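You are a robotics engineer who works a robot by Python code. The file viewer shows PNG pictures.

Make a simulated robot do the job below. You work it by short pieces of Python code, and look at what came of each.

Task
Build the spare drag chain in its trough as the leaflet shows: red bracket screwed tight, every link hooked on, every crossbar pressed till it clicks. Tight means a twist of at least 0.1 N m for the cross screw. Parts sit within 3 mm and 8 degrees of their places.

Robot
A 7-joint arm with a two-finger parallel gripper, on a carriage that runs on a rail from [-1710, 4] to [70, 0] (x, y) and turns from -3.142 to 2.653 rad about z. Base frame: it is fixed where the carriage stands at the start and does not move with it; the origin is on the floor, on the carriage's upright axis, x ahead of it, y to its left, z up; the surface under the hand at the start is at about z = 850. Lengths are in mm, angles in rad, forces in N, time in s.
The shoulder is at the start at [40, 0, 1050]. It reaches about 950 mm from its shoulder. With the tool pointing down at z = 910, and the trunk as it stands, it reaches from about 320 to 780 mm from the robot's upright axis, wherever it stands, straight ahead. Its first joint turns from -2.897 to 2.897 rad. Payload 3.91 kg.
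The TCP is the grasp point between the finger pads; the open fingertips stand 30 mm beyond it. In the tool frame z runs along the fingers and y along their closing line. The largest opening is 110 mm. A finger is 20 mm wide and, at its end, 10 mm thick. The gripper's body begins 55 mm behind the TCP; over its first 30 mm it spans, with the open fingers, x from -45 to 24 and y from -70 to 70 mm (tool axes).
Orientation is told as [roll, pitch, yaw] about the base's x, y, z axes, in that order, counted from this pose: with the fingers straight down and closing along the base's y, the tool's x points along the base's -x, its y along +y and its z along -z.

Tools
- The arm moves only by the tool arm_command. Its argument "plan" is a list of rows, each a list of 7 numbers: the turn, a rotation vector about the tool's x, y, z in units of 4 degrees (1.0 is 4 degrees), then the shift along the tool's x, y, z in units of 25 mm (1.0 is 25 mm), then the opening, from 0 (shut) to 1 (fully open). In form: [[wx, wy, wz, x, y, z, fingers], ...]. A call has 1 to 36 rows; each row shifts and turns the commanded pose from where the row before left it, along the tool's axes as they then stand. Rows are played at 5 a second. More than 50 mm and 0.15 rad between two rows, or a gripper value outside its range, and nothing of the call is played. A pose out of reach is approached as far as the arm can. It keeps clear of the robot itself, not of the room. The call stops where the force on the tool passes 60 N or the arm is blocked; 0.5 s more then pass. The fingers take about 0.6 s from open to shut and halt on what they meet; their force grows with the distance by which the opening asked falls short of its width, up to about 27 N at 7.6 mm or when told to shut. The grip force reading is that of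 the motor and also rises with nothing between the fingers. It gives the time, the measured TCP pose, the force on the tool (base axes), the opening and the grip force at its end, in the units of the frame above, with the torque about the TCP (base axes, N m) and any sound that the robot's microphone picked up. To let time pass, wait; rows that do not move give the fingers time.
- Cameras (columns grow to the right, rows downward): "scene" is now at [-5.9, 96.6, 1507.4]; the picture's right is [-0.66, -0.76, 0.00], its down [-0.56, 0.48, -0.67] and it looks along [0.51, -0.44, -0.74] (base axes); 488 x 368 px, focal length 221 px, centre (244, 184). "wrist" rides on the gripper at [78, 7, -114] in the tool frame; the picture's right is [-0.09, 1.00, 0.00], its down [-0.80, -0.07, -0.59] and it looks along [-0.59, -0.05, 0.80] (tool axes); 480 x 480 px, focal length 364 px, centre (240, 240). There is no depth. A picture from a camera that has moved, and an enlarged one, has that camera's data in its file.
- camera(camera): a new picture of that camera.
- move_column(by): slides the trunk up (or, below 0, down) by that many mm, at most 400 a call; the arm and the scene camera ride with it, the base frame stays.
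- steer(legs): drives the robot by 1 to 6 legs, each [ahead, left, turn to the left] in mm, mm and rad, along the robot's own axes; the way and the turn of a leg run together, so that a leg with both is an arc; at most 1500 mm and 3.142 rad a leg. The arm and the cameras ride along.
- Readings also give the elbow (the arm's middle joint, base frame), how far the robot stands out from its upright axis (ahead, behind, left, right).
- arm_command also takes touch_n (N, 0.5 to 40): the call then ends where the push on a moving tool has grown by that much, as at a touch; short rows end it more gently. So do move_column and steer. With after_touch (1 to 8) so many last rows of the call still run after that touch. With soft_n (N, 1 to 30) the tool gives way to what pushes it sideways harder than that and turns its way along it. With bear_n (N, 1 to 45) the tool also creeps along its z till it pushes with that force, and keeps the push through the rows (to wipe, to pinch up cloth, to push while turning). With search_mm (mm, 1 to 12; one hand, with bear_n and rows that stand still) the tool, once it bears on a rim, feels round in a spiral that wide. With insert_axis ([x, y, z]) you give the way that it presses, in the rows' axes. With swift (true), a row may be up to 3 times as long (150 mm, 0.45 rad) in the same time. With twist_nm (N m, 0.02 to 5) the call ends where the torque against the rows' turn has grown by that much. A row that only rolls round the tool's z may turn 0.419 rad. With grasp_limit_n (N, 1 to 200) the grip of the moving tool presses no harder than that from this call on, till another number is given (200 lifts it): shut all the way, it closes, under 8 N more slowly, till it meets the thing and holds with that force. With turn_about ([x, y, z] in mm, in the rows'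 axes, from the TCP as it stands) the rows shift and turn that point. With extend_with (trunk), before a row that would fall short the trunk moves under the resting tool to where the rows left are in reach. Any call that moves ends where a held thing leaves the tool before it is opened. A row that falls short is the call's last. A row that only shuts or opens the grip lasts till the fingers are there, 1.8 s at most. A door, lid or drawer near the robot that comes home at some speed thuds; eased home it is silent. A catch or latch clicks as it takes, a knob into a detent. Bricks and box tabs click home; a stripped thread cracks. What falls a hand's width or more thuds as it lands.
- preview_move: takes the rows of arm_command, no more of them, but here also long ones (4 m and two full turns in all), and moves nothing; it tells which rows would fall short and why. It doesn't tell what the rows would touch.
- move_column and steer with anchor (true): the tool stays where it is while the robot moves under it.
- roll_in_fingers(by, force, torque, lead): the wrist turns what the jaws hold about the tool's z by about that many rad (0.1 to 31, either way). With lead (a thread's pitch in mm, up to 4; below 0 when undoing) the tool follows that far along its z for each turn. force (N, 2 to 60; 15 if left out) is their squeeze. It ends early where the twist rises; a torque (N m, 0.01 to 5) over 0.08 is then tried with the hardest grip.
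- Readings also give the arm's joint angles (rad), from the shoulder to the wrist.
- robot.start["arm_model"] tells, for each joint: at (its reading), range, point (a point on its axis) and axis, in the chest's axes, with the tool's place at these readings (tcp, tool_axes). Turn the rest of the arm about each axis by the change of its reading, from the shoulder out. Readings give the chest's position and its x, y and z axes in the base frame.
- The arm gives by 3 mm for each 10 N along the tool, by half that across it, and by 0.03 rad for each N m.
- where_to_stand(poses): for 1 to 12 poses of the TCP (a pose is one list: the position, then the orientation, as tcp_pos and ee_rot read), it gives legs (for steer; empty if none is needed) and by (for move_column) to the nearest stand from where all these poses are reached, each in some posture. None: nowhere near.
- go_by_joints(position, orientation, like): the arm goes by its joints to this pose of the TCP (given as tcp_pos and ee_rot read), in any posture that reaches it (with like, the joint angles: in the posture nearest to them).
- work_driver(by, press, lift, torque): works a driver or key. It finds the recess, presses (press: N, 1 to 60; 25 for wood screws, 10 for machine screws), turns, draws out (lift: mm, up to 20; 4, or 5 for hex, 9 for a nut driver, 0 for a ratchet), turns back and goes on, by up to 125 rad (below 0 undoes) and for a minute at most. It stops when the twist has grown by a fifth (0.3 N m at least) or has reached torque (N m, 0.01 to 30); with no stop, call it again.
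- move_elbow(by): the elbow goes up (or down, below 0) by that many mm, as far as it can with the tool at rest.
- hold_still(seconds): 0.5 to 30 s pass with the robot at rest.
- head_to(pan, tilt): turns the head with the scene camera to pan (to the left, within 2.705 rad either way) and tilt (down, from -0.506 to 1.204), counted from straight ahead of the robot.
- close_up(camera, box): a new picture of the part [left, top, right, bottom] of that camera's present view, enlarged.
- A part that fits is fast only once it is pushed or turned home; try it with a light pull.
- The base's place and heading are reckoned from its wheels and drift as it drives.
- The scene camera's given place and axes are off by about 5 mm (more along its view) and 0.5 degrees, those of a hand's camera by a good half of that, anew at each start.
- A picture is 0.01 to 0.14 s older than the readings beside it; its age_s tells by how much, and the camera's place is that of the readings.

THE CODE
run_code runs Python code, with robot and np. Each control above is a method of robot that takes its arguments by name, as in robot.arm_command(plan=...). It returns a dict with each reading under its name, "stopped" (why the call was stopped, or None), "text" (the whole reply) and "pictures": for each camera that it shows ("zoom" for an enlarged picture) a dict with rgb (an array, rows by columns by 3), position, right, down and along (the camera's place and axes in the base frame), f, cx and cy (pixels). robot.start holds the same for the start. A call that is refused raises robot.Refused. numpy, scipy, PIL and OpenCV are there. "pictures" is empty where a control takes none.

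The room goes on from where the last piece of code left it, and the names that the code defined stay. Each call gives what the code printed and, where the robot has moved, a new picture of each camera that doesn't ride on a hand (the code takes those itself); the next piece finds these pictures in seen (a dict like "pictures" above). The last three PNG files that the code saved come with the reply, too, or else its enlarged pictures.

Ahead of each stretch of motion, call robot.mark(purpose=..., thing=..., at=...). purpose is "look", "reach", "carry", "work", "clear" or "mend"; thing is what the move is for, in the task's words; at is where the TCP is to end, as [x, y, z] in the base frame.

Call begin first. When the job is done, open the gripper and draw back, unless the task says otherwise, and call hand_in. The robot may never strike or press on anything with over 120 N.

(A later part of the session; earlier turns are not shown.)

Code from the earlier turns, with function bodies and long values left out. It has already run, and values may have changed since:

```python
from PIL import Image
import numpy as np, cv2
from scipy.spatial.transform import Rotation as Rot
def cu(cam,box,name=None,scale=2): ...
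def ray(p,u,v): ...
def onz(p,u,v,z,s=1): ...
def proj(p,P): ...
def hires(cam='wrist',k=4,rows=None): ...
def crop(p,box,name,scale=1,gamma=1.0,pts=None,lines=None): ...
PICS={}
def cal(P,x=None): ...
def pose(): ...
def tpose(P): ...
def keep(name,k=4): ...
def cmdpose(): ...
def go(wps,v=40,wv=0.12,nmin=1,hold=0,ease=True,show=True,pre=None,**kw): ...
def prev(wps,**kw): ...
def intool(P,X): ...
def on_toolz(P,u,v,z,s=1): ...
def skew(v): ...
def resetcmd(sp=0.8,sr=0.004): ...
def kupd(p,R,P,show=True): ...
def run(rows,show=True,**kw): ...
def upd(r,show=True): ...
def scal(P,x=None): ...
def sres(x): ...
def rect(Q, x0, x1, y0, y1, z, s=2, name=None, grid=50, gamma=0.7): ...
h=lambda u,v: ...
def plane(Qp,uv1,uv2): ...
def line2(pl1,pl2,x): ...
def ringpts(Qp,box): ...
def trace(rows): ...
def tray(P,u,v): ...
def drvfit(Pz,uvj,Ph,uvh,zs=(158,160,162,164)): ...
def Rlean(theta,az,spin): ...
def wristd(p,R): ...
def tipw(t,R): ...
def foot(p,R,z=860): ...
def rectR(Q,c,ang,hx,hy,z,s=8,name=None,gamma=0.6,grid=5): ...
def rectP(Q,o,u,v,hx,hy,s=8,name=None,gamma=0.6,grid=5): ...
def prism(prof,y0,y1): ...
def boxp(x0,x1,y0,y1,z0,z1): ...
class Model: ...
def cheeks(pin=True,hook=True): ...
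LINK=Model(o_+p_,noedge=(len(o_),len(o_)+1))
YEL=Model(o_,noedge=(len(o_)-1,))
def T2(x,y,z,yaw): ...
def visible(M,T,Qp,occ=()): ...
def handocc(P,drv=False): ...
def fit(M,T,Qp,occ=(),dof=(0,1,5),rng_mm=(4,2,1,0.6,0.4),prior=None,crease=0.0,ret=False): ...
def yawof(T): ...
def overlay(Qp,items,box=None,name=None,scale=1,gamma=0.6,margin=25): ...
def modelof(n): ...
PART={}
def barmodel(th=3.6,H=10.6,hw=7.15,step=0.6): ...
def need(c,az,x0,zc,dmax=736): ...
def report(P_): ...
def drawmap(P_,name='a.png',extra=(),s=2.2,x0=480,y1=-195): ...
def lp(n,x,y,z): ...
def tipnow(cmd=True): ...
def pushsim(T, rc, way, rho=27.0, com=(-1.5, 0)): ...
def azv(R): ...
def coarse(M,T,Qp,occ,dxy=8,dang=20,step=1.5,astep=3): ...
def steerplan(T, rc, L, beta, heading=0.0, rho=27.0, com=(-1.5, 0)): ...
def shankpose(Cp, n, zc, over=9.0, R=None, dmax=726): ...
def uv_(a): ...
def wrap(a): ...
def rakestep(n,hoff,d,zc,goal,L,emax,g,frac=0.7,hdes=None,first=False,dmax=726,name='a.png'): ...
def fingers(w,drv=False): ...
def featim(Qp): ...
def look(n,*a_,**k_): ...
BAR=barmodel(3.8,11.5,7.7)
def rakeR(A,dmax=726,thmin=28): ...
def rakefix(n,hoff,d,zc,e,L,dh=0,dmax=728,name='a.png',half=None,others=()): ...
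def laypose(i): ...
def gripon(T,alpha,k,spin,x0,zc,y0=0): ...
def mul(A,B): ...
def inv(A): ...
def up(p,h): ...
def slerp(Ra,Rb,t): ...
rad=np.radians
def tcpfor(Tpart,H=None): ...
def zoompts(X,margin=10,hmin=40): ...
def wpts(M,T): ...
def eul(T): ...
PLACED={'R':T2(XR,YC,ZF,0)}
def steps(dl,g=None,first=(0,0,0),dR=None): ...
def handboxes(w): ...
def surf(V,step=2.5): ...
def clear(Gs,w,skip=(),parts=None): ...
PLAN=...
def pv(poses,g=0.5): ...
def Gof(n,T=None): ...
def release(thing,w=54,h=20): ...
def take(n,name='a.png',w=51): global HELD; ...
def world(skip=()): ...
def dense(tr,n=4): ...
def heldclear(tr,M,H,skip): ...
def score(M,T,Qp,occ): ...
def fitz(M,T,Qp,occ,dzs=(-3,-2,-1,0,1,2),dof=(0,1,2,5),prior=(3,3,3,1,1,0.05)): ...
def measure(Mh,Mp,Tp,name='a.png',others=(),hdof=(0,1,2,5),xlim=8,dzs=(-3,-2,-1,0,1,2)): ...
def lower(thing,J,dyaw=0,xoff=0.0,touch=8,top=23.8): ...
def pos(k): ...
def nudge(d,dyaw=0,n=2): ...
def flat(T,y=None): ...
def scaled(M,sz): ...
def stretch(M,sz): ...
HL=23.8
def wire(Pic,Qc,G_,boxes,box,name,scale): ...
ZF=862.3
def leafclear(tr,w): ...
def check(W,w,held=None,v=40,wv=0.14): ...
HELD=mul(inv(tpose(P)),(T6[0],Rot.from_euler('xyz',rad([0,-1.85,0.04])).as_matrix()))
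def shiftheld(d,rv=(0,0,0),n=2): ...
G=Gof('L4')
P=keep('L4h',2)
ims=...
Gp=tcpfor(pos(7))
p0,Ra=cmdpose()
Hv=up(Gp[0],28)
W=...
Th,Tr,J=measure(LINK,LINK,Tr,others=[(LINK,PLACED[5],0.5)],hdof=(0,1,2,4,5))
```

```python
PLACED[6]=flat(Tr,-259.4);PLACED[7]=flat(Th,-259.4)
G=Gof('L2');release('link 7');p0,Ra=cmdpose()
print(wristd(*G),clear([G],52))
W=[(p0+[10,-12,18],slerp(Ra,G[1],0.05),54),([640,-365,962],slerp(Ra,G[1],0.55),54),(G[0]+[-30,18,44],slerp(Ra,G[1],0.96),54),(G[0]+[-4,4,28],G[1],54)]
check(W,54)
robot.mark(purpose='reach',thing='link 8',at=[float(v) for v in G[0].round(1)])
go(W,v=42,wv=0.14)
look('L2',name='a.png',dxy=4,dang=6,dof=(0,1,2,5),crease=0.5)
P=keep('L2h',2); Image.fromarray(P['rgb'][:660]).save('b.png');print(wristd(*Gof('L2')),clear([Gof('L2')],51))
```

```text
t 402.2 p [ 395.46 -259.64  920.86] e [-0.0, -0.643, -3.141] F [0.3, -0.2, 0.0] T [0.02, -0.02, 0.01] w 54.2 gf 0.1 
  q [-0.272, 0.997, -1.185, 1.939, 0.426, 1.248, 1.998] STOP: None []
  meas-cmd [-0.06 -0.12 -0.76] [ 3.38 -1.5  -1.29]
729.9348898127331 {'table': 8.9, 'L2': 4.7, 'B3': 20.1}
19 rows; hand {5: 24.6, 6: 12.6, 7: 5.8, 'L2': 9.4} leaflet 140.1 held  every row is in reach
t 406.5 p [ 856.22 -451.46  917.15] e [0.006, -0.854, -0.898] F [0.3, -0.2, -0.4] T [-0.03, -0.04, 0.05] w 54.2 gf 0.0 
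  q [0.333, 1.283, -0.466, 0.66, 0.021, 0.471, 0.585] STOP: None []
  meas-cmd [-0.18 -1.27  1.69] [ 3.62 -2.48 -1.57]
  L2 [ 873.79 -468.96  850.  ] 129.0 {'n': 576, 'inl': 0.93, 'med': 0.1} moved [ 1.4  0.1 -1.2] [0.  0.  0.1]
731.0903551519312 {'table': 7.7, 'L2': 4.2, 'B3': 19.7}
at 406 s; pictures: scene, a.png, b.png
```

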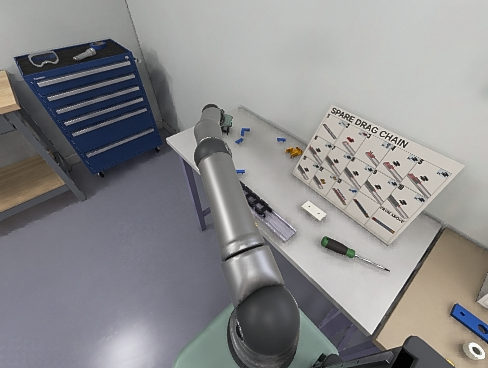

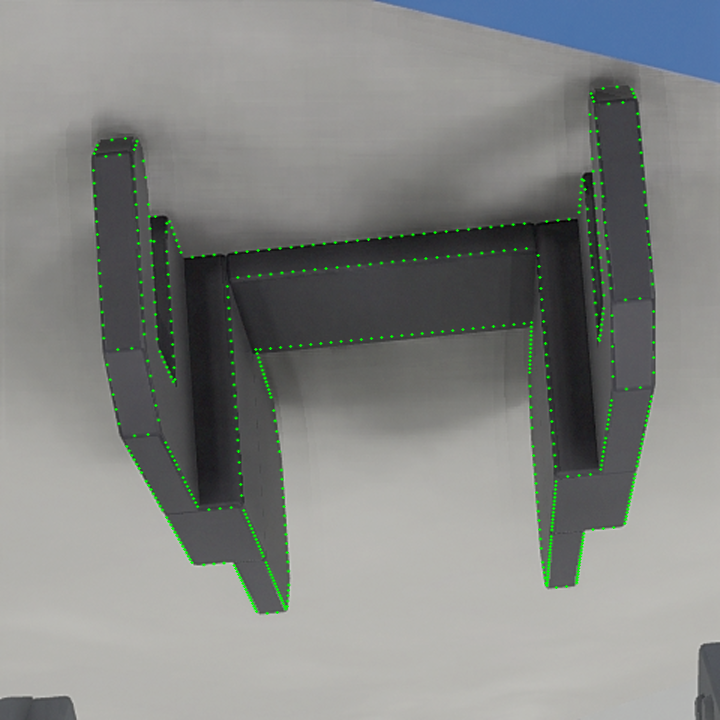

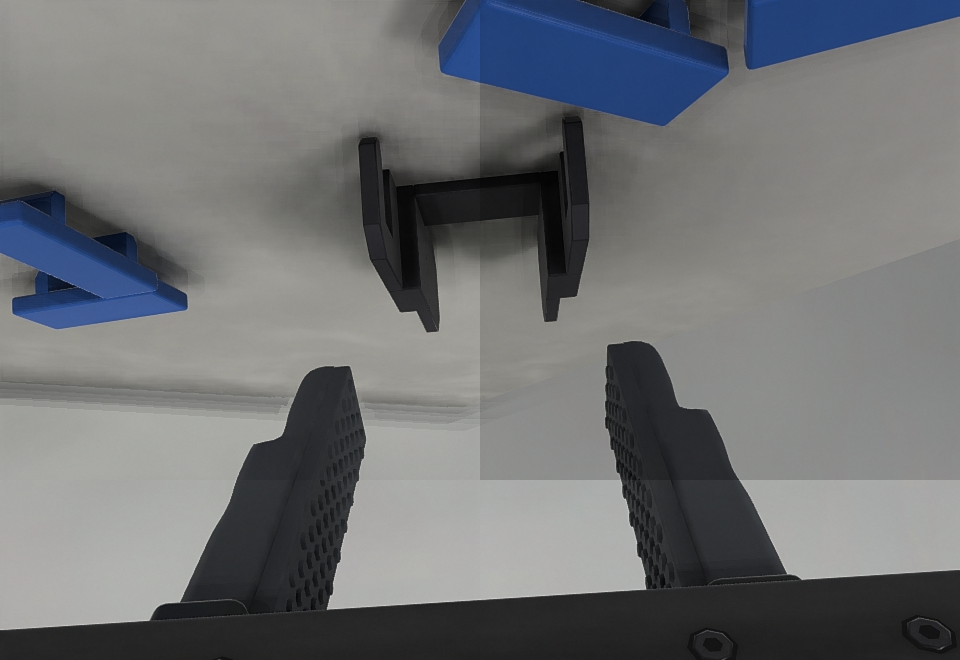

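```python
PLAN['L2']=(49,2,0,3,9.5)
take('L2',name='b.png')
Gp=tcpfor(pos(8)); p0,Ra=cmdpose();Hv=up(Gp[0],28)
W=[(p0+[-12,6,28],slerp(Ra,Gp[1],0.03),0),([600,-350,Hv[2]+24],slerp(Ra,Gp[1],0.55),0),(Hv+[16,-14,14],slerp(Ra,Gp[1],0.97),0),(Hv,Gp[1],0)]
check(W,42,'L2');print(clear([Gp],42,parts=world(['L2'])))
robot.mark(purpose='carry',thing='link 8',at=[float(v) for v in Gp[0].round(1)])
go(W,v=40,wv=0.14,hold=2); del PART['L2']
Th,Tr,J=measure(LINK,LINK,PLACED[7],others=[(LINK,PLACED[6],0.5)],hdof=(0,1,2,4,5))
```

```text
t 407.4 p [ 861.73 -455.    887.19] e [0.007, -0.853, -0.9] F [0.2, 0.6, -0.3] T [0.03, -0.01, 0.01] w 51.3 gf 0.1 
  q [0.353, 1.367, -0.475, 0.564, 0.023, 0.483, 0.611] STOP: None []
  meas-cmd [-0.05 -0.87  0.45] [ 4.48 -2.53 -4.03]
t 408.4 p [ 862.04 -454.66  887.43] e [0.009, -0.853, -0.9] F [0.0, 0.6, 0.2] T [-0.06, 0.0, 0.02] w 42.5 gf 26.7 
  q [0.353, 1.367, -0.473, 0.562, 0.023, 0.483, 0.611] STOP: None ['mean force: [0.12, -0.11, -0.14]']
  meas-cmd [ 0.27 -0.42  0.57] [ 4.83 -3.21 -3.36]
  L2 [ 873.83 -469.19  849.68] 129.0 {'n': 386, 'inl': 0.92, 'med': 0.09} moved [ 0.  -0.2 -0.3] [ 0.  0. -0.]
 HELD [16.15 -0.13 38.91] nominal [15.2 -0.  38.5] [-0.28  0.19  0.17]
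 6dof [ 873.92 -469.27  849.69] [ -0.12   0.33 128.97] {'n': 389, 'inl': 0.98, 'med': 0.08}
19 rows; hand {'table': 13.3, 'B3': 23.2, 6: 23.8, 7: 19.7} leaflet 136.0 held {'B3': 11.6, 7: 4.2} every row is in reach
{'table': 21.3, 2: 24.1, 3: 11.8, 4: 9.5, 5: 9.4, 6: 22.7, 7: 3.4}
t 412.9 p [ 355.68 -259.52  926.69] e [0.008, -0.853, 3.137] F [0.2, 0.6, -0.2] T [0.01, 0.0, -0.03] w 42.5 gf 26.7 
  q [-0.281, 1.077, -1.204, 1.969, 0.309, 1.299, 2.0] STOP: None ['mean force: [0.14, -0.15, 0.09]']
  meas-cmd [-0.53 -0.25 -1.36] [ 0.55 -0.08  3.9 ]
 held [ 337.9  -259.64  888.24] [ 0.03 -1.59  0.22] {'n': 383, 'inl': 0.97, 'med': 0.11} slip [ 1.13  0.04 -0.24]
 prev [ 381.05 -258.82  862.26] [0.   0.   0.18] {'n': 370, 'inl': 0.92, 'med': 0.09, 'sc': 0.57}
 hook-pin [-1.16 -0.68 26.56] dyaw 0.04
at 413 s; pictures: scene, b.png, a.png
```

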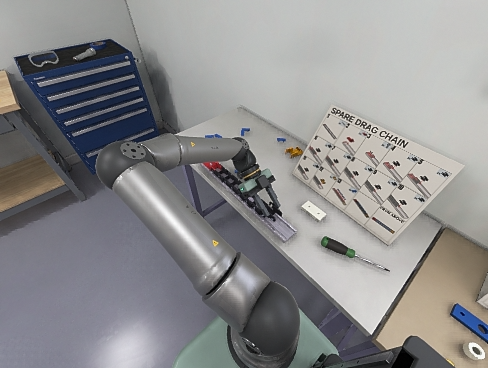

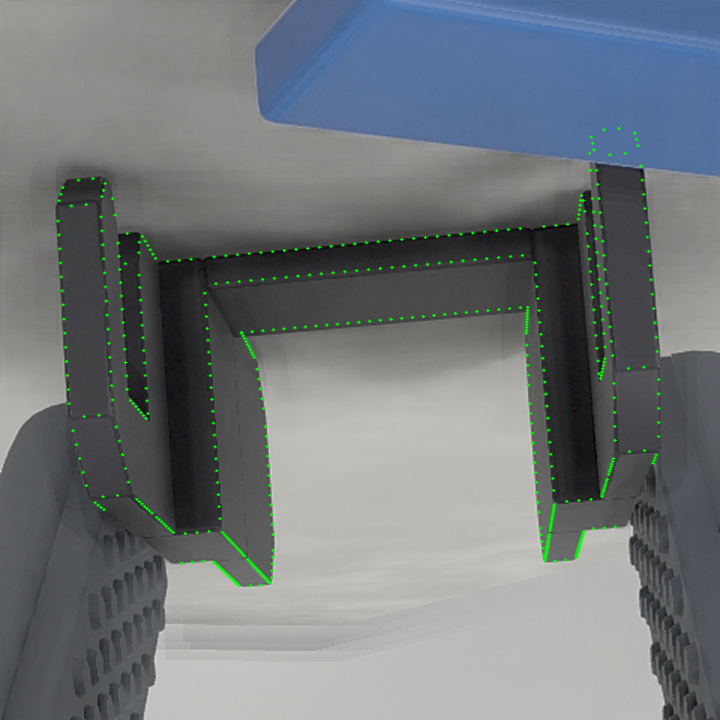

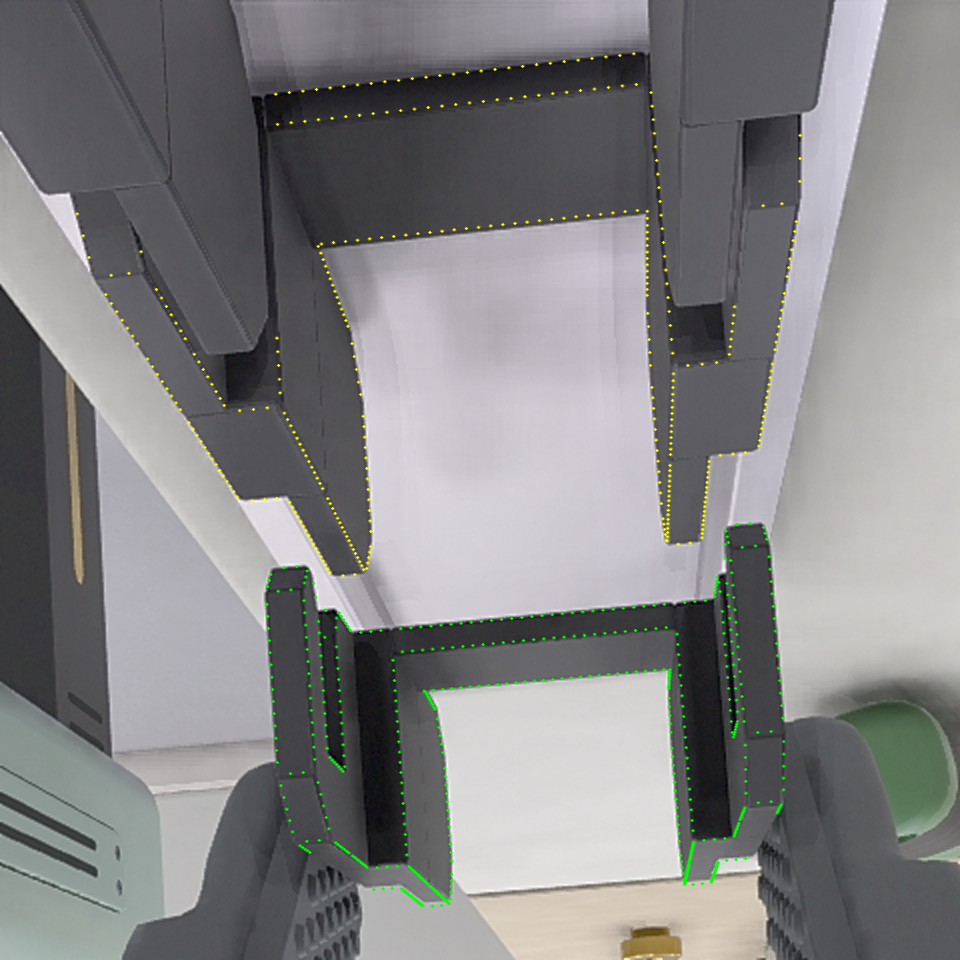

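```python
def refitheld(M,name=None):
    global HELD
    T0=mul(pose(),HELD);P=zoompts(wpts(M,T0));Qp=cal(P);occ=handocc(P);T0=mul(tpose(P),HELD);out=[]
    for dp in (-2.5,0,2.5):
        for dz in (-1,0):
            T6,inf=fit(M,(T0[0]+[0,0,dz],Rot.from_rotvec(T0[1][:,1]*rad(dp)).as_matrix()@T0[1]),Qp,occ,dof=(0,1,2,3,4,5),rng_mm=(1.2,0.8,0.5,0.4),crease=0.8);out.append((score(M,T6,Qp,occ),T6,inf))
    s,T6,inf=max(out,key=lambda x:x[0]);print(' in hand',T6[0].round(2),eul(T6),inf,round(s,2),'was',T0[0].round(2),eul(T0))
    if name: overlay(Qp,[(M,T6,occ)],[0,0,480,480],name,1.5)
    return P,T6
P,T6=refitheld(LINK);e=eul(T6);HELD=mul(inv(tpose(P)),(T6[0],Rot.from_euler('xyz',rad([0,e[1],e[2]])).as_matrix()))
shiftheld([0.5,0.15,-0.8],(0,-e[1],0))
Th,Tr,J=measure(LINK,LINK,Tr,others=[(LINK,PLACED[6],0.5)],hdof=(0,1,2,4,5))
```

```text
in hand [ 337.66 -259.65  888.23] [-0.15 -1.67  0.25] {'n': 387, 'inl': 0.99, 'med': 0.1} 0.65 was [ 336.98 -259.6   888.94] [ 0.03 -0.    0.22]
t 413.5 p [ 357.45 -259.53  925.78] e [0.003, -0.878, 3.141] F [0.8, 0.1, -1.1] T [0.0, -0.02, -0.02] w 42.5 gf 26.5 
  q [-0.278, 1.091, -1.197, 1.953, 0.3, 1.318, 2.005] STOP: None []
  meas-cmd [-0.31 -0.36 -0.64] [ 4.08 -4.25  4.64]
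 held [ 338.71 -259.54  887.78] [ 0.2  -0.18  0.27] {'n': 388, 'inl': 0.97, 'med': 0.12} slip [ 0.14 -0.01 -0.19]
 prev [ 380.94 -258.85  861.73] [0.   0.   0.19] {'n': 367, 'inl': 0.92, 'med': 0.08, 'sc': 0.57}
 hook-pin [-0.23 -0.52 26.12] dyaw 0.08
at 413 s; pictures: scene, a.png
```

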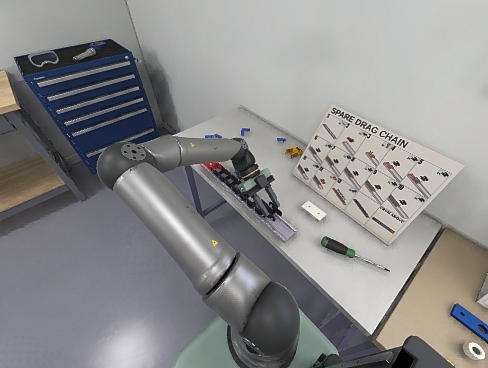

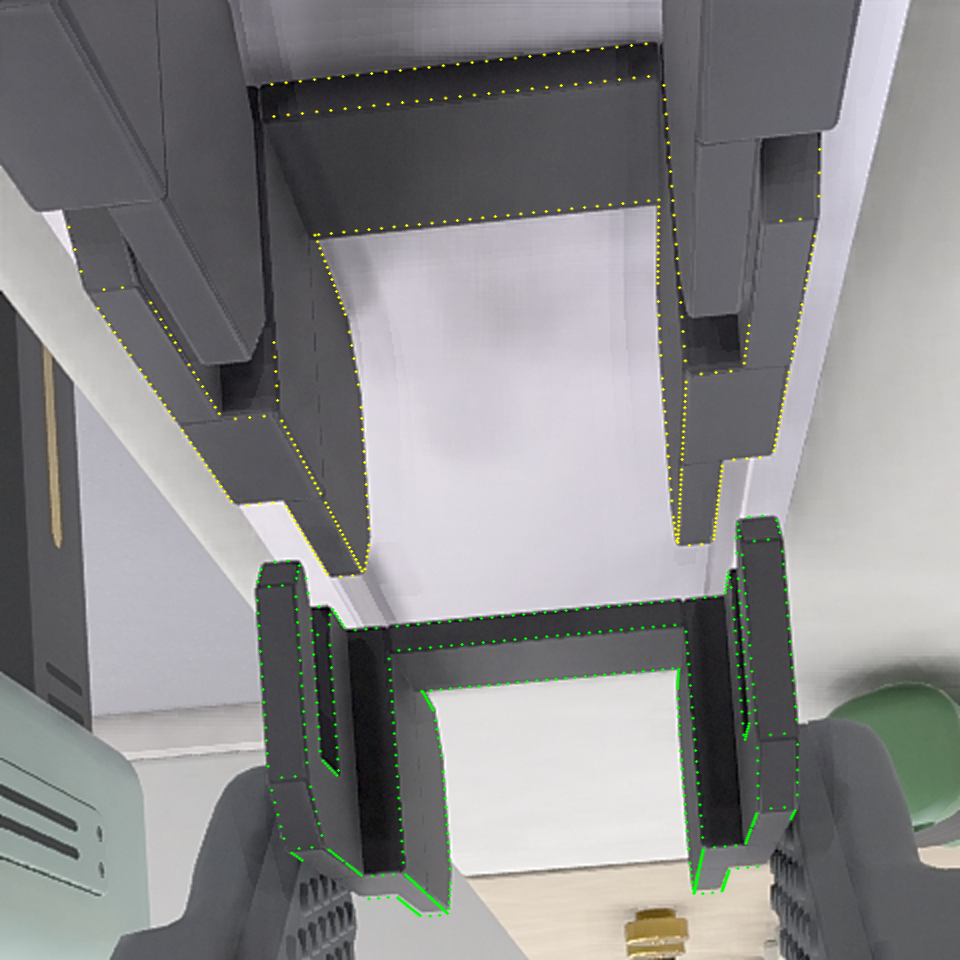

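```python
lower('link 8',np.array([0.0,-0.3,J[2]]),0.1)
Th,Tr,J=measure(LINK,LINK,Tr,others=[(LINK,PLACED[6],0.5)],hdof=(0,1,2,4,5))
```

```text
t 416.6 p [ 357.84 -259.09  900.06] e [0.003, -0.888, 3.138] F [-0.2, -0.2, 0.1] T [-0.01, 0.03, -0.01] w 42.5 gf 26.7 
  q [-0.258, 1.136, -1.154, 1.948, 0.333, 1.29, 2.021] STOP: stopped in row 13: the force on the tool changed by as much as was asked; the commanded po []
  meas-cmd [ 0.12 -0.17  0.  ] [3.61 5.58 3.34]
 went down 26.2 of 26.1
 held [ 337.37 -259.11  861.93] [ 0.18  1.21 -0.06] {'n': 192, 'inl': 0.91, 'med': 0.09} slip [-0.48  0.03  1.07]
 prev [ 380.16 -258.95  862.06] [0.   0.   0.03] {'n': 259, 'inl': 0.95, 'med': 0.09, 'sc': 0.56}
 hook-pin [-0.79 -0.17 -0.58] dyaw -0.09
at 417 s; pictures: scene, a.png
```

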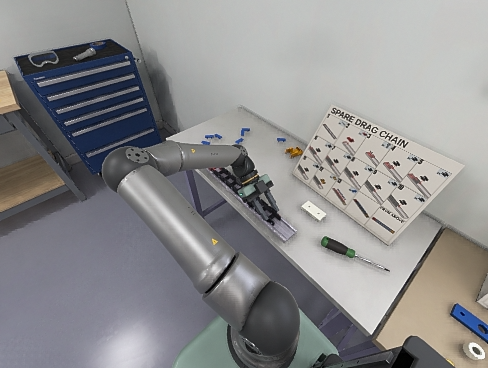

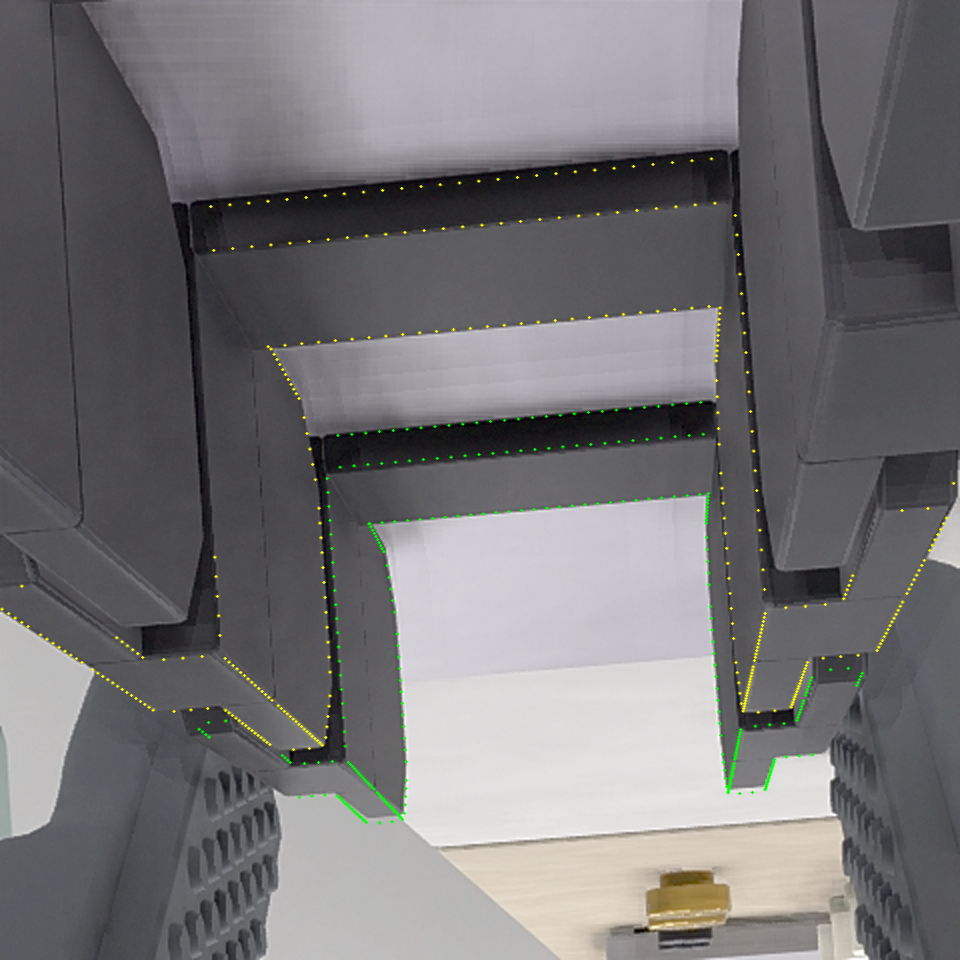

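```python
PLACED[7]=flat(Tr,-259.3);PLACED[8]=T2(338.0,-259.3,ZF,0)
S2=hires('scene',4);Qs=scal(S2)
X=wpts(YEL,PART['Y']);uv=proj(Qs,X)
crop(S2,[1130,390,1430,730],'a.png',3.2,0.8,pts=None)
Z=cu('scene',[280,140,320,180],'b.png',2)
print(uv.min(0),uv.max(0),Qs['position'],Qs['f'])
print([np.round(V.min(0),1).tolist()+np.round(V.max(0),1).tolist() for V in YEL.parts])
```

```text
[1139.44  587.36] [1192.1   633.57] [  65.88   95.25 1510.96] 885.6
[[-7.7, 14.2, 0.0, 7.7, 21.3, 23.8], [7.7, 18.1, 0.0, 17.1, 21.3, 23.8], [17.1, 18.1, 16.1, 25.1, 21.3, 23.8], [25.1, 18.1, 0.0, 31.0, 21.3, 23.8], [-7.7, -21.3, 0.0, 7.7, -14.2, 23.8], [7.7, -21.3, 0.0, 17.1, -18.1, 23.8], [17.1, -21.3, 16.1, 25.1, -18.1, 23.8], [25.1, -21.3, 0.0, 31.0, -18.1, 23.8], [-7.7, -14.2, 0.0, 7.7, 14.2, 2.3], [-42.0, -21.3, 0.0, -7.7, 21.3, 4.1]]
at 417 s; pictures: a.png, b.png
```

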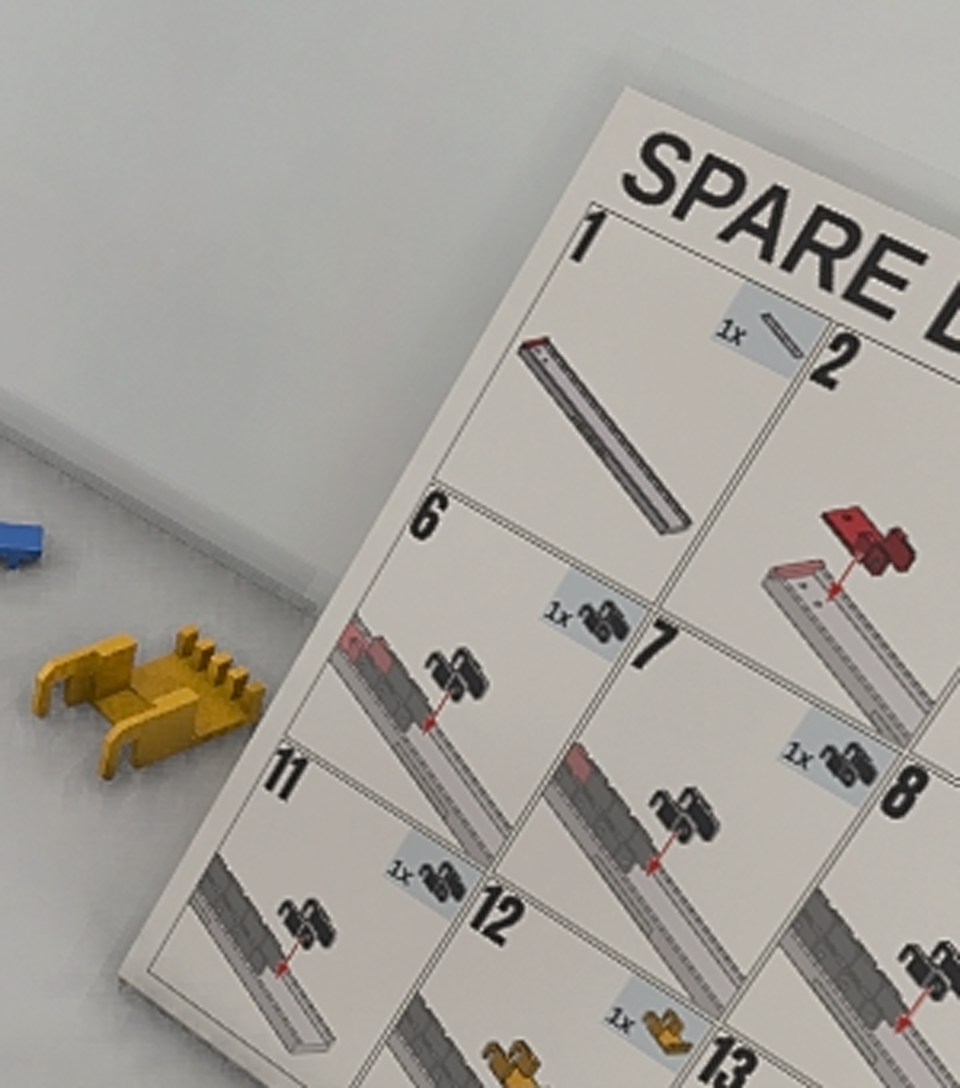

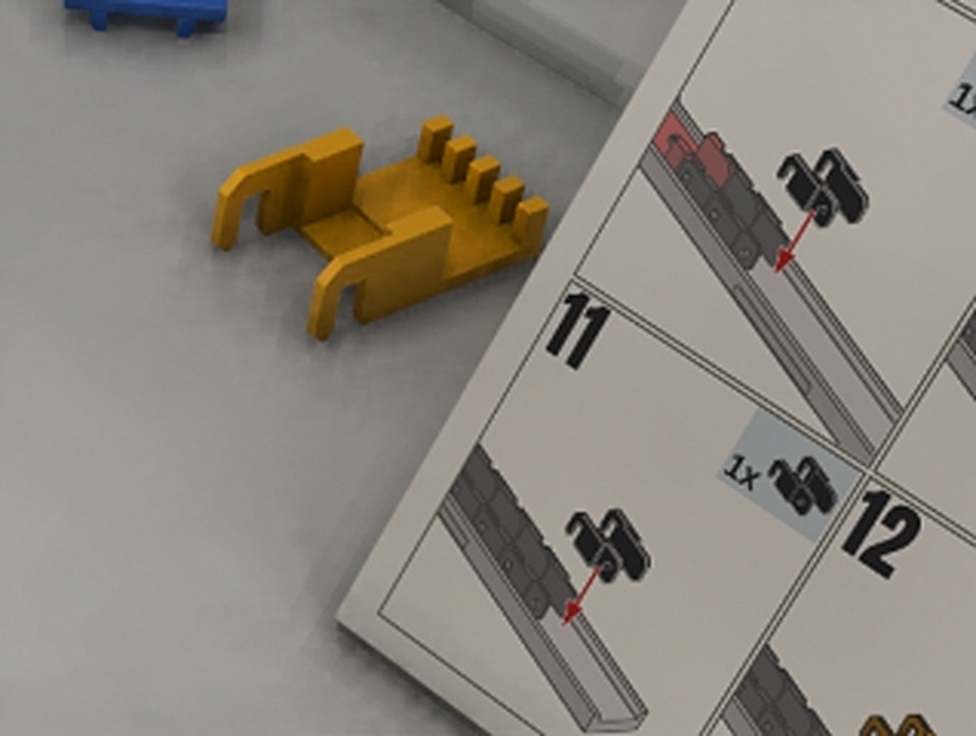

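```python
g_=cv2.cvtColor(S2['rgb'],cv2.COLOR_RGB2GRAY)
C=np.array([[1167.2,695],[1554,978],[1860.5,661],[1325.6,417.2]])
Image.fromarray(np.hstack([crop(S2,[u-20,v-20,u+20,v+20],None,8,0.8,pts=[(u,v)]) for u,v in C])).save('a.png')
D=[ray(Qs,u,v)[1] for u,v in C];o=np.array(Qs['position'])
A=np.c_[D[0],-D[1],D[2],-D[3]];s_=np.linalg.svd(A)[2][-1];s_=s_/s_[0]*(853.5-o[2])/D[0][2]
Cn=np.array([o+d*t for d,t in zip(D,s_)]);print(Cn.round(1));e1=Cn[1]-Cn[0];e2=Cn[3]-Cn[0];print(np.linalg.norm(e1),np.linalg.norm(e2),np.degrees(np.arccos(e1@e2/np.linalg.norm(e1)/np.linalg.norm(e2))))
Ty,inf=fit(YEL,PART['Y'],scal(Z),(),dof=(0,1,5),rng_mm=(4,2,1.5,1));print(Ty[0],eul(Ty),inf,PART['Y'][0])
```

```text
[[ 438.9 -490.7  853.5]
 [  20.6 -479.8  850.7]
 [  12.6 -625.5 1114.5]
 [ 430.9 -636.4 1117.3]]
418.48414080357946 301.451017033389 89.53904476970415
[ 522.4  -596.75  851.3 ] [ 0.    0.   78.51] {'n': 271, 'inl': 0.91, 'med': 0.19} [ 523.23 -596.86  851.3 ]
at 417 s; pictures: a.png
```

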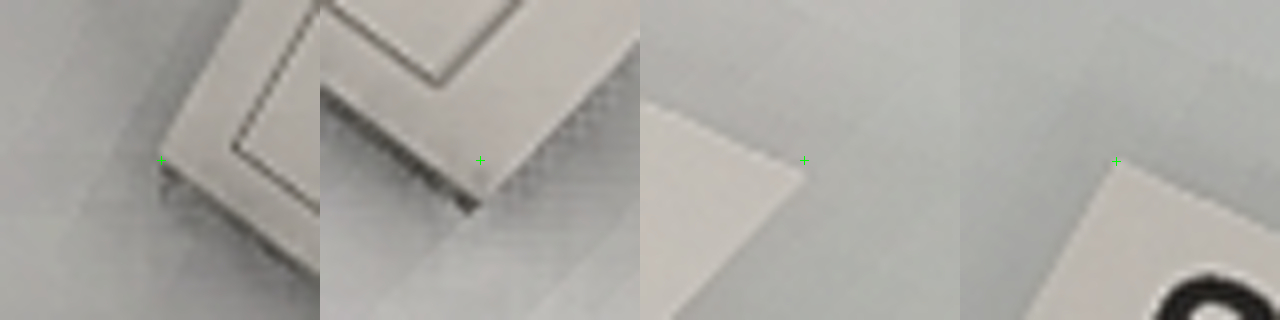

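```python
LEAF=Model([np.array([[442,-488,851],[16,-472,851],[436,-634,1120],[10,-620,1120],[436,-700,851],[10,-690,851],[436,-700,1120],[10,-690,1120]],float)],step=50)
PLAN['Y']=(24,2,0,7.5,9.5);PART['Y']=(PART['Y'][0]*[1,1,0]+[0,0,850.4],PART['Y'][1])
G=Gof('Y');release('link 8');p0,Ra=cmdpose()
print(wristd(*G),clear([G],52),leafclear([G,(up(G[0],30),G[1])],54))
W=[(p0+[10,-8,20],slerp(Ra,G[1],0.05),54),([490,-375,955],slerp(Ra,G[1],0.55),54),(G[0]+[12,60,48],slerp(Ra,G[1],0.98),54),(G[0]+[3,12,28],G[1],54)]
check(W,54)
robot.mark(purpose='reach',thing='yellow bracket',at=[float(v) for v in G[0].round(1)])
go(W,v=40,wv=0.14)
look('Y',name='a.png',dxy=4,dang=6,dof=(0,1,2,5),crease=0.5)
P=keep('Yh',2); Image.fromarray(P['rgb'][:660]).save('b.png');print(wristd(*Gof('Y')),leafclear([Gof('Y')],51))
```

```text
t 418.0 p [ 357.21 -258.54  919.85] e [0.013, -0.88, 3.13] F [0.1, -0.2, -0.5] T [-0.01, 0.04, -0.02] w 54.5 gf 0.0 
  q [-0.278, 1.101, -1.19, 1.958, 0.307, 1.307, 2.014] STOP: None []
  meas-cmd [-0.52  0.41 -0.21] [-2.64 -2.34  3.12]
661.6338720384364 {'table': 8.6, 'Y': 4.7} 13.9
14 rows; hand {7: 16.0, 8: 8.2, 'Y': 10.4} leaflet 17.0 held  every row is in reach
t 421.2 p [ 528.24 -574.92  919.17] e [-0.004, -0.419, -1.765] F [-0.2, 0.0, -0.3] T [0.0, -0.01, -0.01] w 54.5 gf 0.1 
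  q [0.518, 1.009, -0.651, 1.18, 0.281, 0.81, 0.766] STOP: None []
  meas-cmd [-0.07 -0.42 -0.21] [0.43 3.92 2.61]
  Y [ 522.69 -595.91  850.05] 78.3 {'n': 437, 'inl': 0.98, 'med': 0.08} moved [-0.5  1.  -0.4] [ 0.   0.  -0.3]
660.9291628984172 13.4
at 421 s; pictures: scene, a.png, b.png
```

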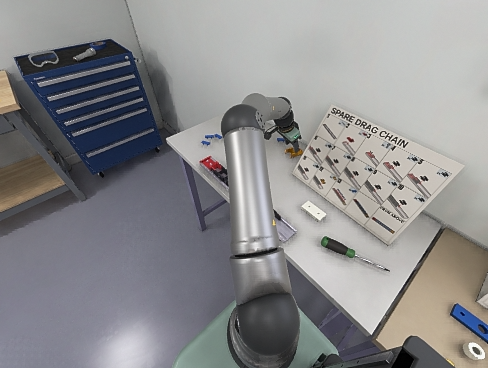

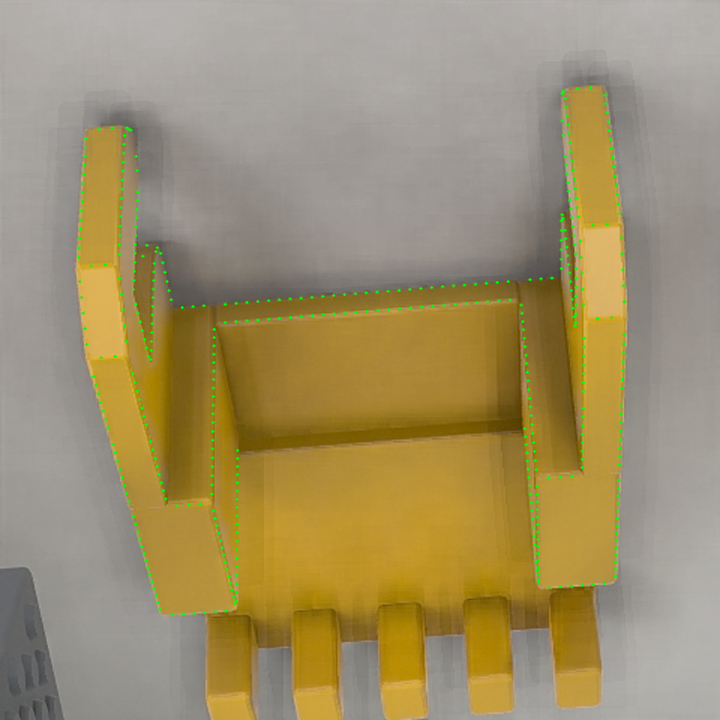

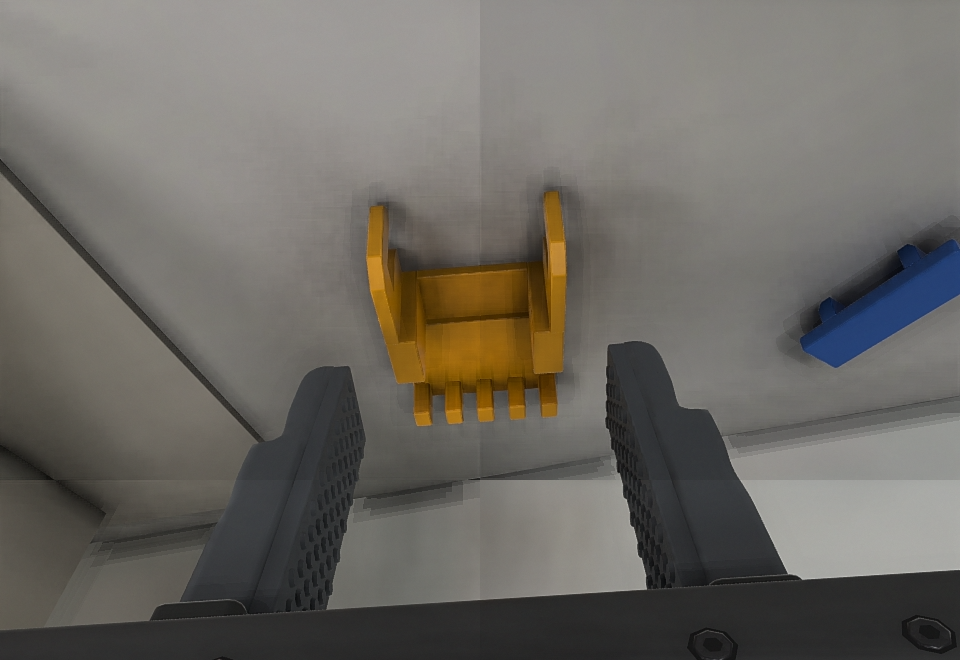

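```python
Qw=cal(PICS['Yh']);print([onz(Qw,u,v,850.5).round(0) for u,v in [(2,162),(130,300),(262,440)]])
take('Y',name='b.png')
Gp=tcpfor(T2(296.2,-259.3,ZF,0)); p0,Ra=cmdpose();Hv=up(Gp[0],28)
W=[(p0+[4,18,24],slerp(Ra,Gp[1],0.01),0),([515,-440,Hv[2]+12],slerp(Ra,Gp[1],0.3),0),([410,-325,Hv[2]+16],slerp(Ra,Gp[1],0.75),0),(Hv+[14,-10,10],slerp(Ra,Gp[1],0.98),0),(Hv,Gp[1],0)]
check(W,42,'Y')
robot.mark(purpose='carry',thing='yellow bracket',at=[float(v) for v in Gp[0].round(1)])
go(W,v=40,wv=0.14,hold=2); del PART['Y']
Th,Tr,J=measure(YEL,LINK,PLACED[8],others=[(LINK,PLACED[7],0.5)],hdof=(0,1,2,4,5))
```

```text
[array([ 437., -529.,  850.]), array([ 435., -572.,  850.]), array([ 432., -643.,  850.])]
t 422.1 p [ 524.67 -585.82  890.03] e [-0.003, -0.418, -1.775] F [0.8, 0.5, 0.7] T [0.0, -0.04, 0.0] w 51.5 gf 0.0 
  q [0.548, 1.065, -0.635, 1.15, 0.295, 0.782, 0.771] STOP: None []
  meas-cmd [-0.16 -0.26 -1.  ] [ 1.31  2.78 -2.09]
t 423.1 p [ 525.06 -585.48  890.07] e [-0.003, -0.418, -1.774] F [0.0, 0.1, 0.0] T [0.02, -0.03, -0.03] w 42.1 gf 27.5 
  q [0.546, 1.065, -0.635, 1.15, 0.295, 0.782, 0.771] STOP: None ['mean force: [-0.11, 0.12, -0.13]']
  meas-cmd [ 0.26  0.1  -0.68] [ 1.12  2.69 -1.36]
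  Y [ 522.84 -595.63  849.79] 78.3 {'n': 403, 'inl': 0.99, 'med': 0.08} moved [ 0.1  0.3 -0.3] [ 0.   0.  -0.1]
 HELD [ 6.87  0.01 41.03] nominal [ 7.01  0.   41.73] [-0.07 -0.16  0.01]
 6dof [ 522.87 -595.62  849.75] [-0.13 -0.38 78.3 ] {'n': 403, 'inl': 0.99, 'med': 0.08}
14 rows; hand {'table': 11.9, 6: 22.0, 7: 20.0, 8: 11.7} leaflet 14.1 held {7: 18.3, 8: 4.3} every row is in reach
t 426.4 p [ 305.59 -259.4   930.8 ] e [-0.006, -0.414, -3.136] F [-0.9, -0.1, -0.4] T [-0.01, 0.01, 0.01] w 42.1 gf 26.8 
  q [-0.251, 0.7, -1.237, 2.265, 0.401, 0.92, 1.862] STOP: None ['mean force: [-0.32, 0.27, -0.69]']
  meas-cmd [-0.99  0.02  0.22] [ 2.58 -4.19  3.69]
 held [ 295.74 -259.29  890.69] [ 0.14 -0.8   0.27] {'n': 403, 'inl': 0.99, 'med': 0.1} slip [ 0.25  0.07 -0.34]
 prev [ 338.71 -259.42  862.34] [0.   0.   0.15] {'n': 370, 'inl': 0.97, 'med': 0.11, 'sc': 0.58}
 hook-pin [-0.97  0.28 28.64] dyaw 0.12
at 426 s; pictures: scene, b.png, a.png
```

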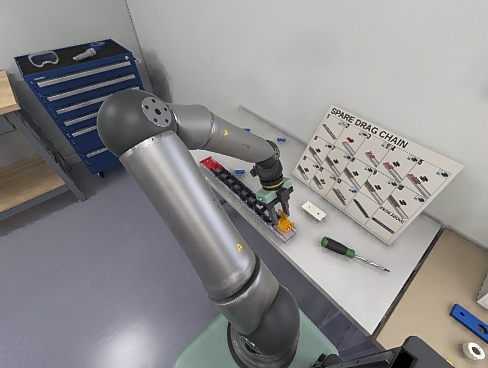

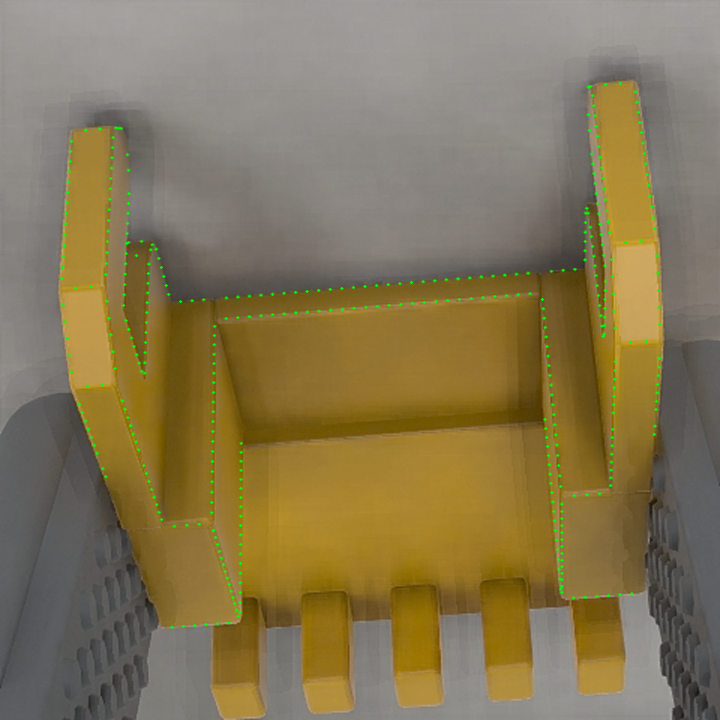

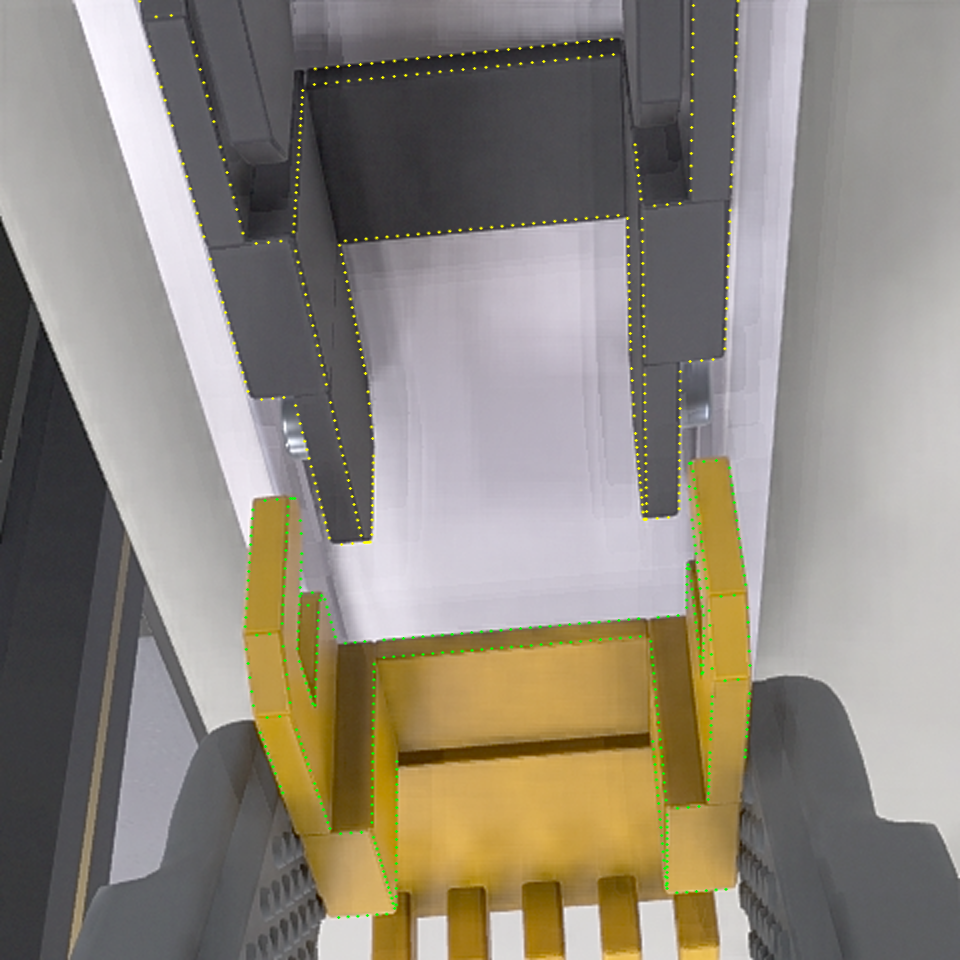

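```python
lower('yellow bracket',np.array([-0.55,0.1,J[2]-0.3]),0.1)
Th,Tr,J=measure(YEL,LINK,Tr,others=[(LINK,PLACED[7],0.5)],hdof=(0,1,2,4,5))
```

```text
t 429.6 p [ 307.   -259.11  902.93] e [-0.005, -0.416, -3.137] F [-0.7, 0.1, 0.4] T [-0.03, 0.02, -0.02] w 42.1 gf 26.8 
  q [-0.194, 0.749, -1.155, 2.274, 0.461, 0.859, 1.843] STOP: stopped in row 13: the force on the tool changed by as much as was asked; the commanded po []
  meas-cmd [-0.05  0.41  0.  ] [ 1.83 -1.68  3.76]
 went down 27.7 of 28.3
 held [ 296.96 -258.96  862.68] [ 0.11 -1.36  0.14] {'n': 227, 'inl': 0.96, 'med': 0.11} slip [ 0.24  0.03 -0.15]
 prev [ 339.33 -259.02  862.92] [0.   0.   0.52] {'n': 370, 'inl': 0.98, 'med': 0.12, 'sc': 0.51}
 hook-pin [-0.38  0.3   0.26] dyaw -0.38
at 430 s; pictures: scene, a.png
```

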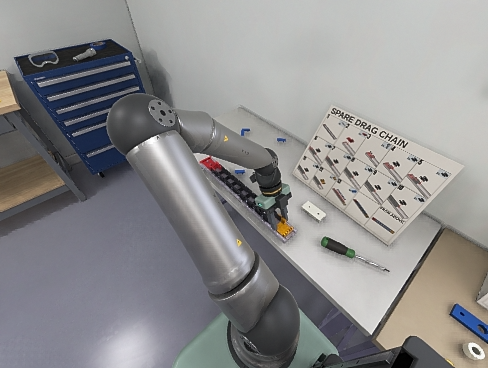

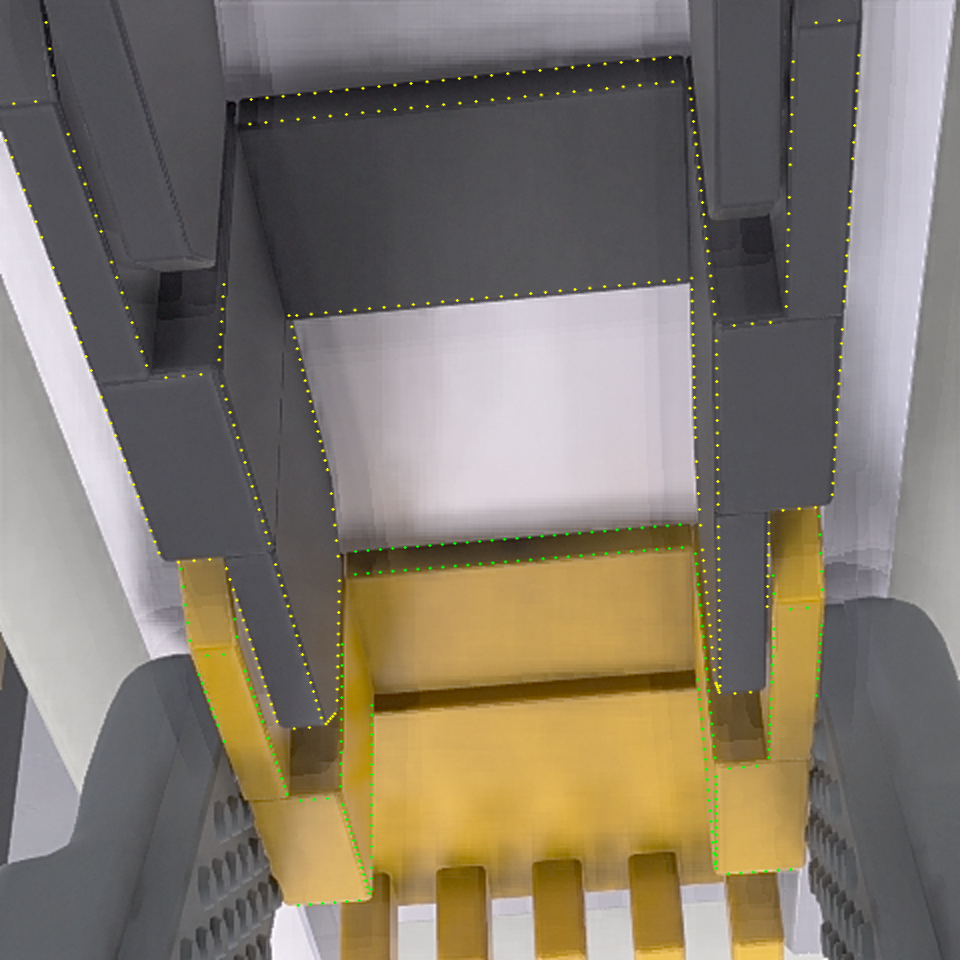

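```python
PLACED[8]=T2(338.4,-259.3,ZF,0);PLACED[9]=T2(296.2,-259.3,ZF,0);ZTc=850.4
print([np.round(V.min(0),1).tolist()+np.round(V.max(0),1).tolist() for V in BAR.parts])
for n in PART: PART[n]=(PART[n][0]*[1,1,0]+[0,0,ZTc],PART[n][1])
PART['B7']=T2(626.5,-627.8,ZTc,rad(-49.2));PART['B6']=T2(755,-467.7,ZTc,rad(3.7))
def gripbar(T,al,k,zc):
    a=rad(al);az=yawof(T)+k*np.pi/2;R=Rlean(a,az,0);h=9.6-zc
    s0=(h*np.tan(a)-min(h/max(np.tan(a),1e-6),20/np.cos(a)-h*np.tan(a)))/2
    xup=np.array([np.cos(a)*np.cos(az),np.cos(a)*np.sin(az),np.sin(a)])
    return T[0]+[s0*np.cos(az),s0*np.sin(az),zc]-30*R[:,2]+10*xup,R
BPLAN={'B8':(0,3,2.8,8,-90),'B6':(28,3,2.8,7,-90),'B7':(27,0,4.5,6,0),'B4':(37,3,2.8,5,-90),'B5':(36,1,2.8,4,90),'B3':(43,3,2.8,3,-90),'B2':(36,0,4.5,2,0),'B1':(44,2,4.5,1,0)}
def Gof(n,T=None):
    al,k,zc,_,_=BPLAN[n];return gripbar(T or PART[n],al,k,zc)
def seat(n):
    al,k,zc,j,az=BPLAN[n];L=PLACED[j];return T2(L[0][0],L[0][1],ZF+HL-7.7,yawof(L)+rad(az)-k*np.pi/2)
gone=[]
for n,(al,k,zc,j,az) in BPLAN.items():
    G=Gof(n);Gp=Gof(n,seat(n));w=26 if k%2 else 52
    print(n,G[0].round(0),'wrist',wristd(*G).round(0),wristd(*Gp).round(0),clear([G],w,parts=world(gone)),'| seat',clear([(up(Gp[0],0 if k%2 else 3.7),Gp[1])],w-3,parts=world(gone)),'wall',round(min((V@G[1].T+G[0])[:,1].min() for V in handboxes(w))))
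    gone.append(n)
```

```text
[[-7.7, -21.3, 7.7, 7.7, 21.3, 11.5], [-7.4, 9.6, 0.0, 7.4, 13.8, 7.7], [-7.4, -13.8, 0.0, 7.4, -9.6, 7.7]]
B8 [ 588. -330.  883.] wrist 578.0 348.0 {'table': 1.9, 'B8': 5.3, 2: 13.7, 3: 14.1} | seat {6: 22.9, 7: 4.2, 8: 4.2, 9: 8.1} wall -409
B6 [ 754. -458.  884.] wrist 730.0 309.0 {'table': 1.9, 'B6': 5.3, 'B4': 18.9} | seat {5: 22.3, 6: 4.6, 7: 4.5, 8: 6.3, 9: 21.5} wall -482
B7 [ 621. -621.  886.] wrist 709.0 335.0 {'table': 3.6, 'B7': 4.7} | seat {5: 9.0, 6: 3.2, 7: 10.4} wall -679
B4 [ 786. -515.  883.] wrist 723.0 372.0 {'table': 1.9, 'B4': 5.3, 'B1': 7.2} | seat {3: 20.2, 4: 6.0, 5: 5.8, 6: 7.5, 7: 22.3} wall -568
B5 [ 839. -341.  883.] wrist 730.0 555.0 {'table': 1.9, 'B5': 5.3, 'B2': 11.6} | seat {2: 20.6, 3: 5.4, 4: 5.7, 5: 7.7, 6: 19.7} wall -463
B3 [ 841. -415.  882.] wrist 733.0 445.0 {'table': 1.9, 'B3': 5.3, 'B2': 2.4} | seat {1: 21.1, 2: 6.0, 3: 6.1, 4: 6.4, 5: 20.2} wall -502
B2 [ 873. -372.  885.] wrist 726.0 431.0 {'table': 3.6, 'B2': 4.7} | seat {1: 10.6, 2: 3.2, 3: 9.7} wall -431
B1 [ 796. -544.  883.] wrist 730.0 444.0 {'table': 3.6, 'B1': 4.7} | seat {'R': 11.0, 1: 3.2, 2: 10.5} wall -592
at 430 s; pictures: none, as the robot has not moved
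```

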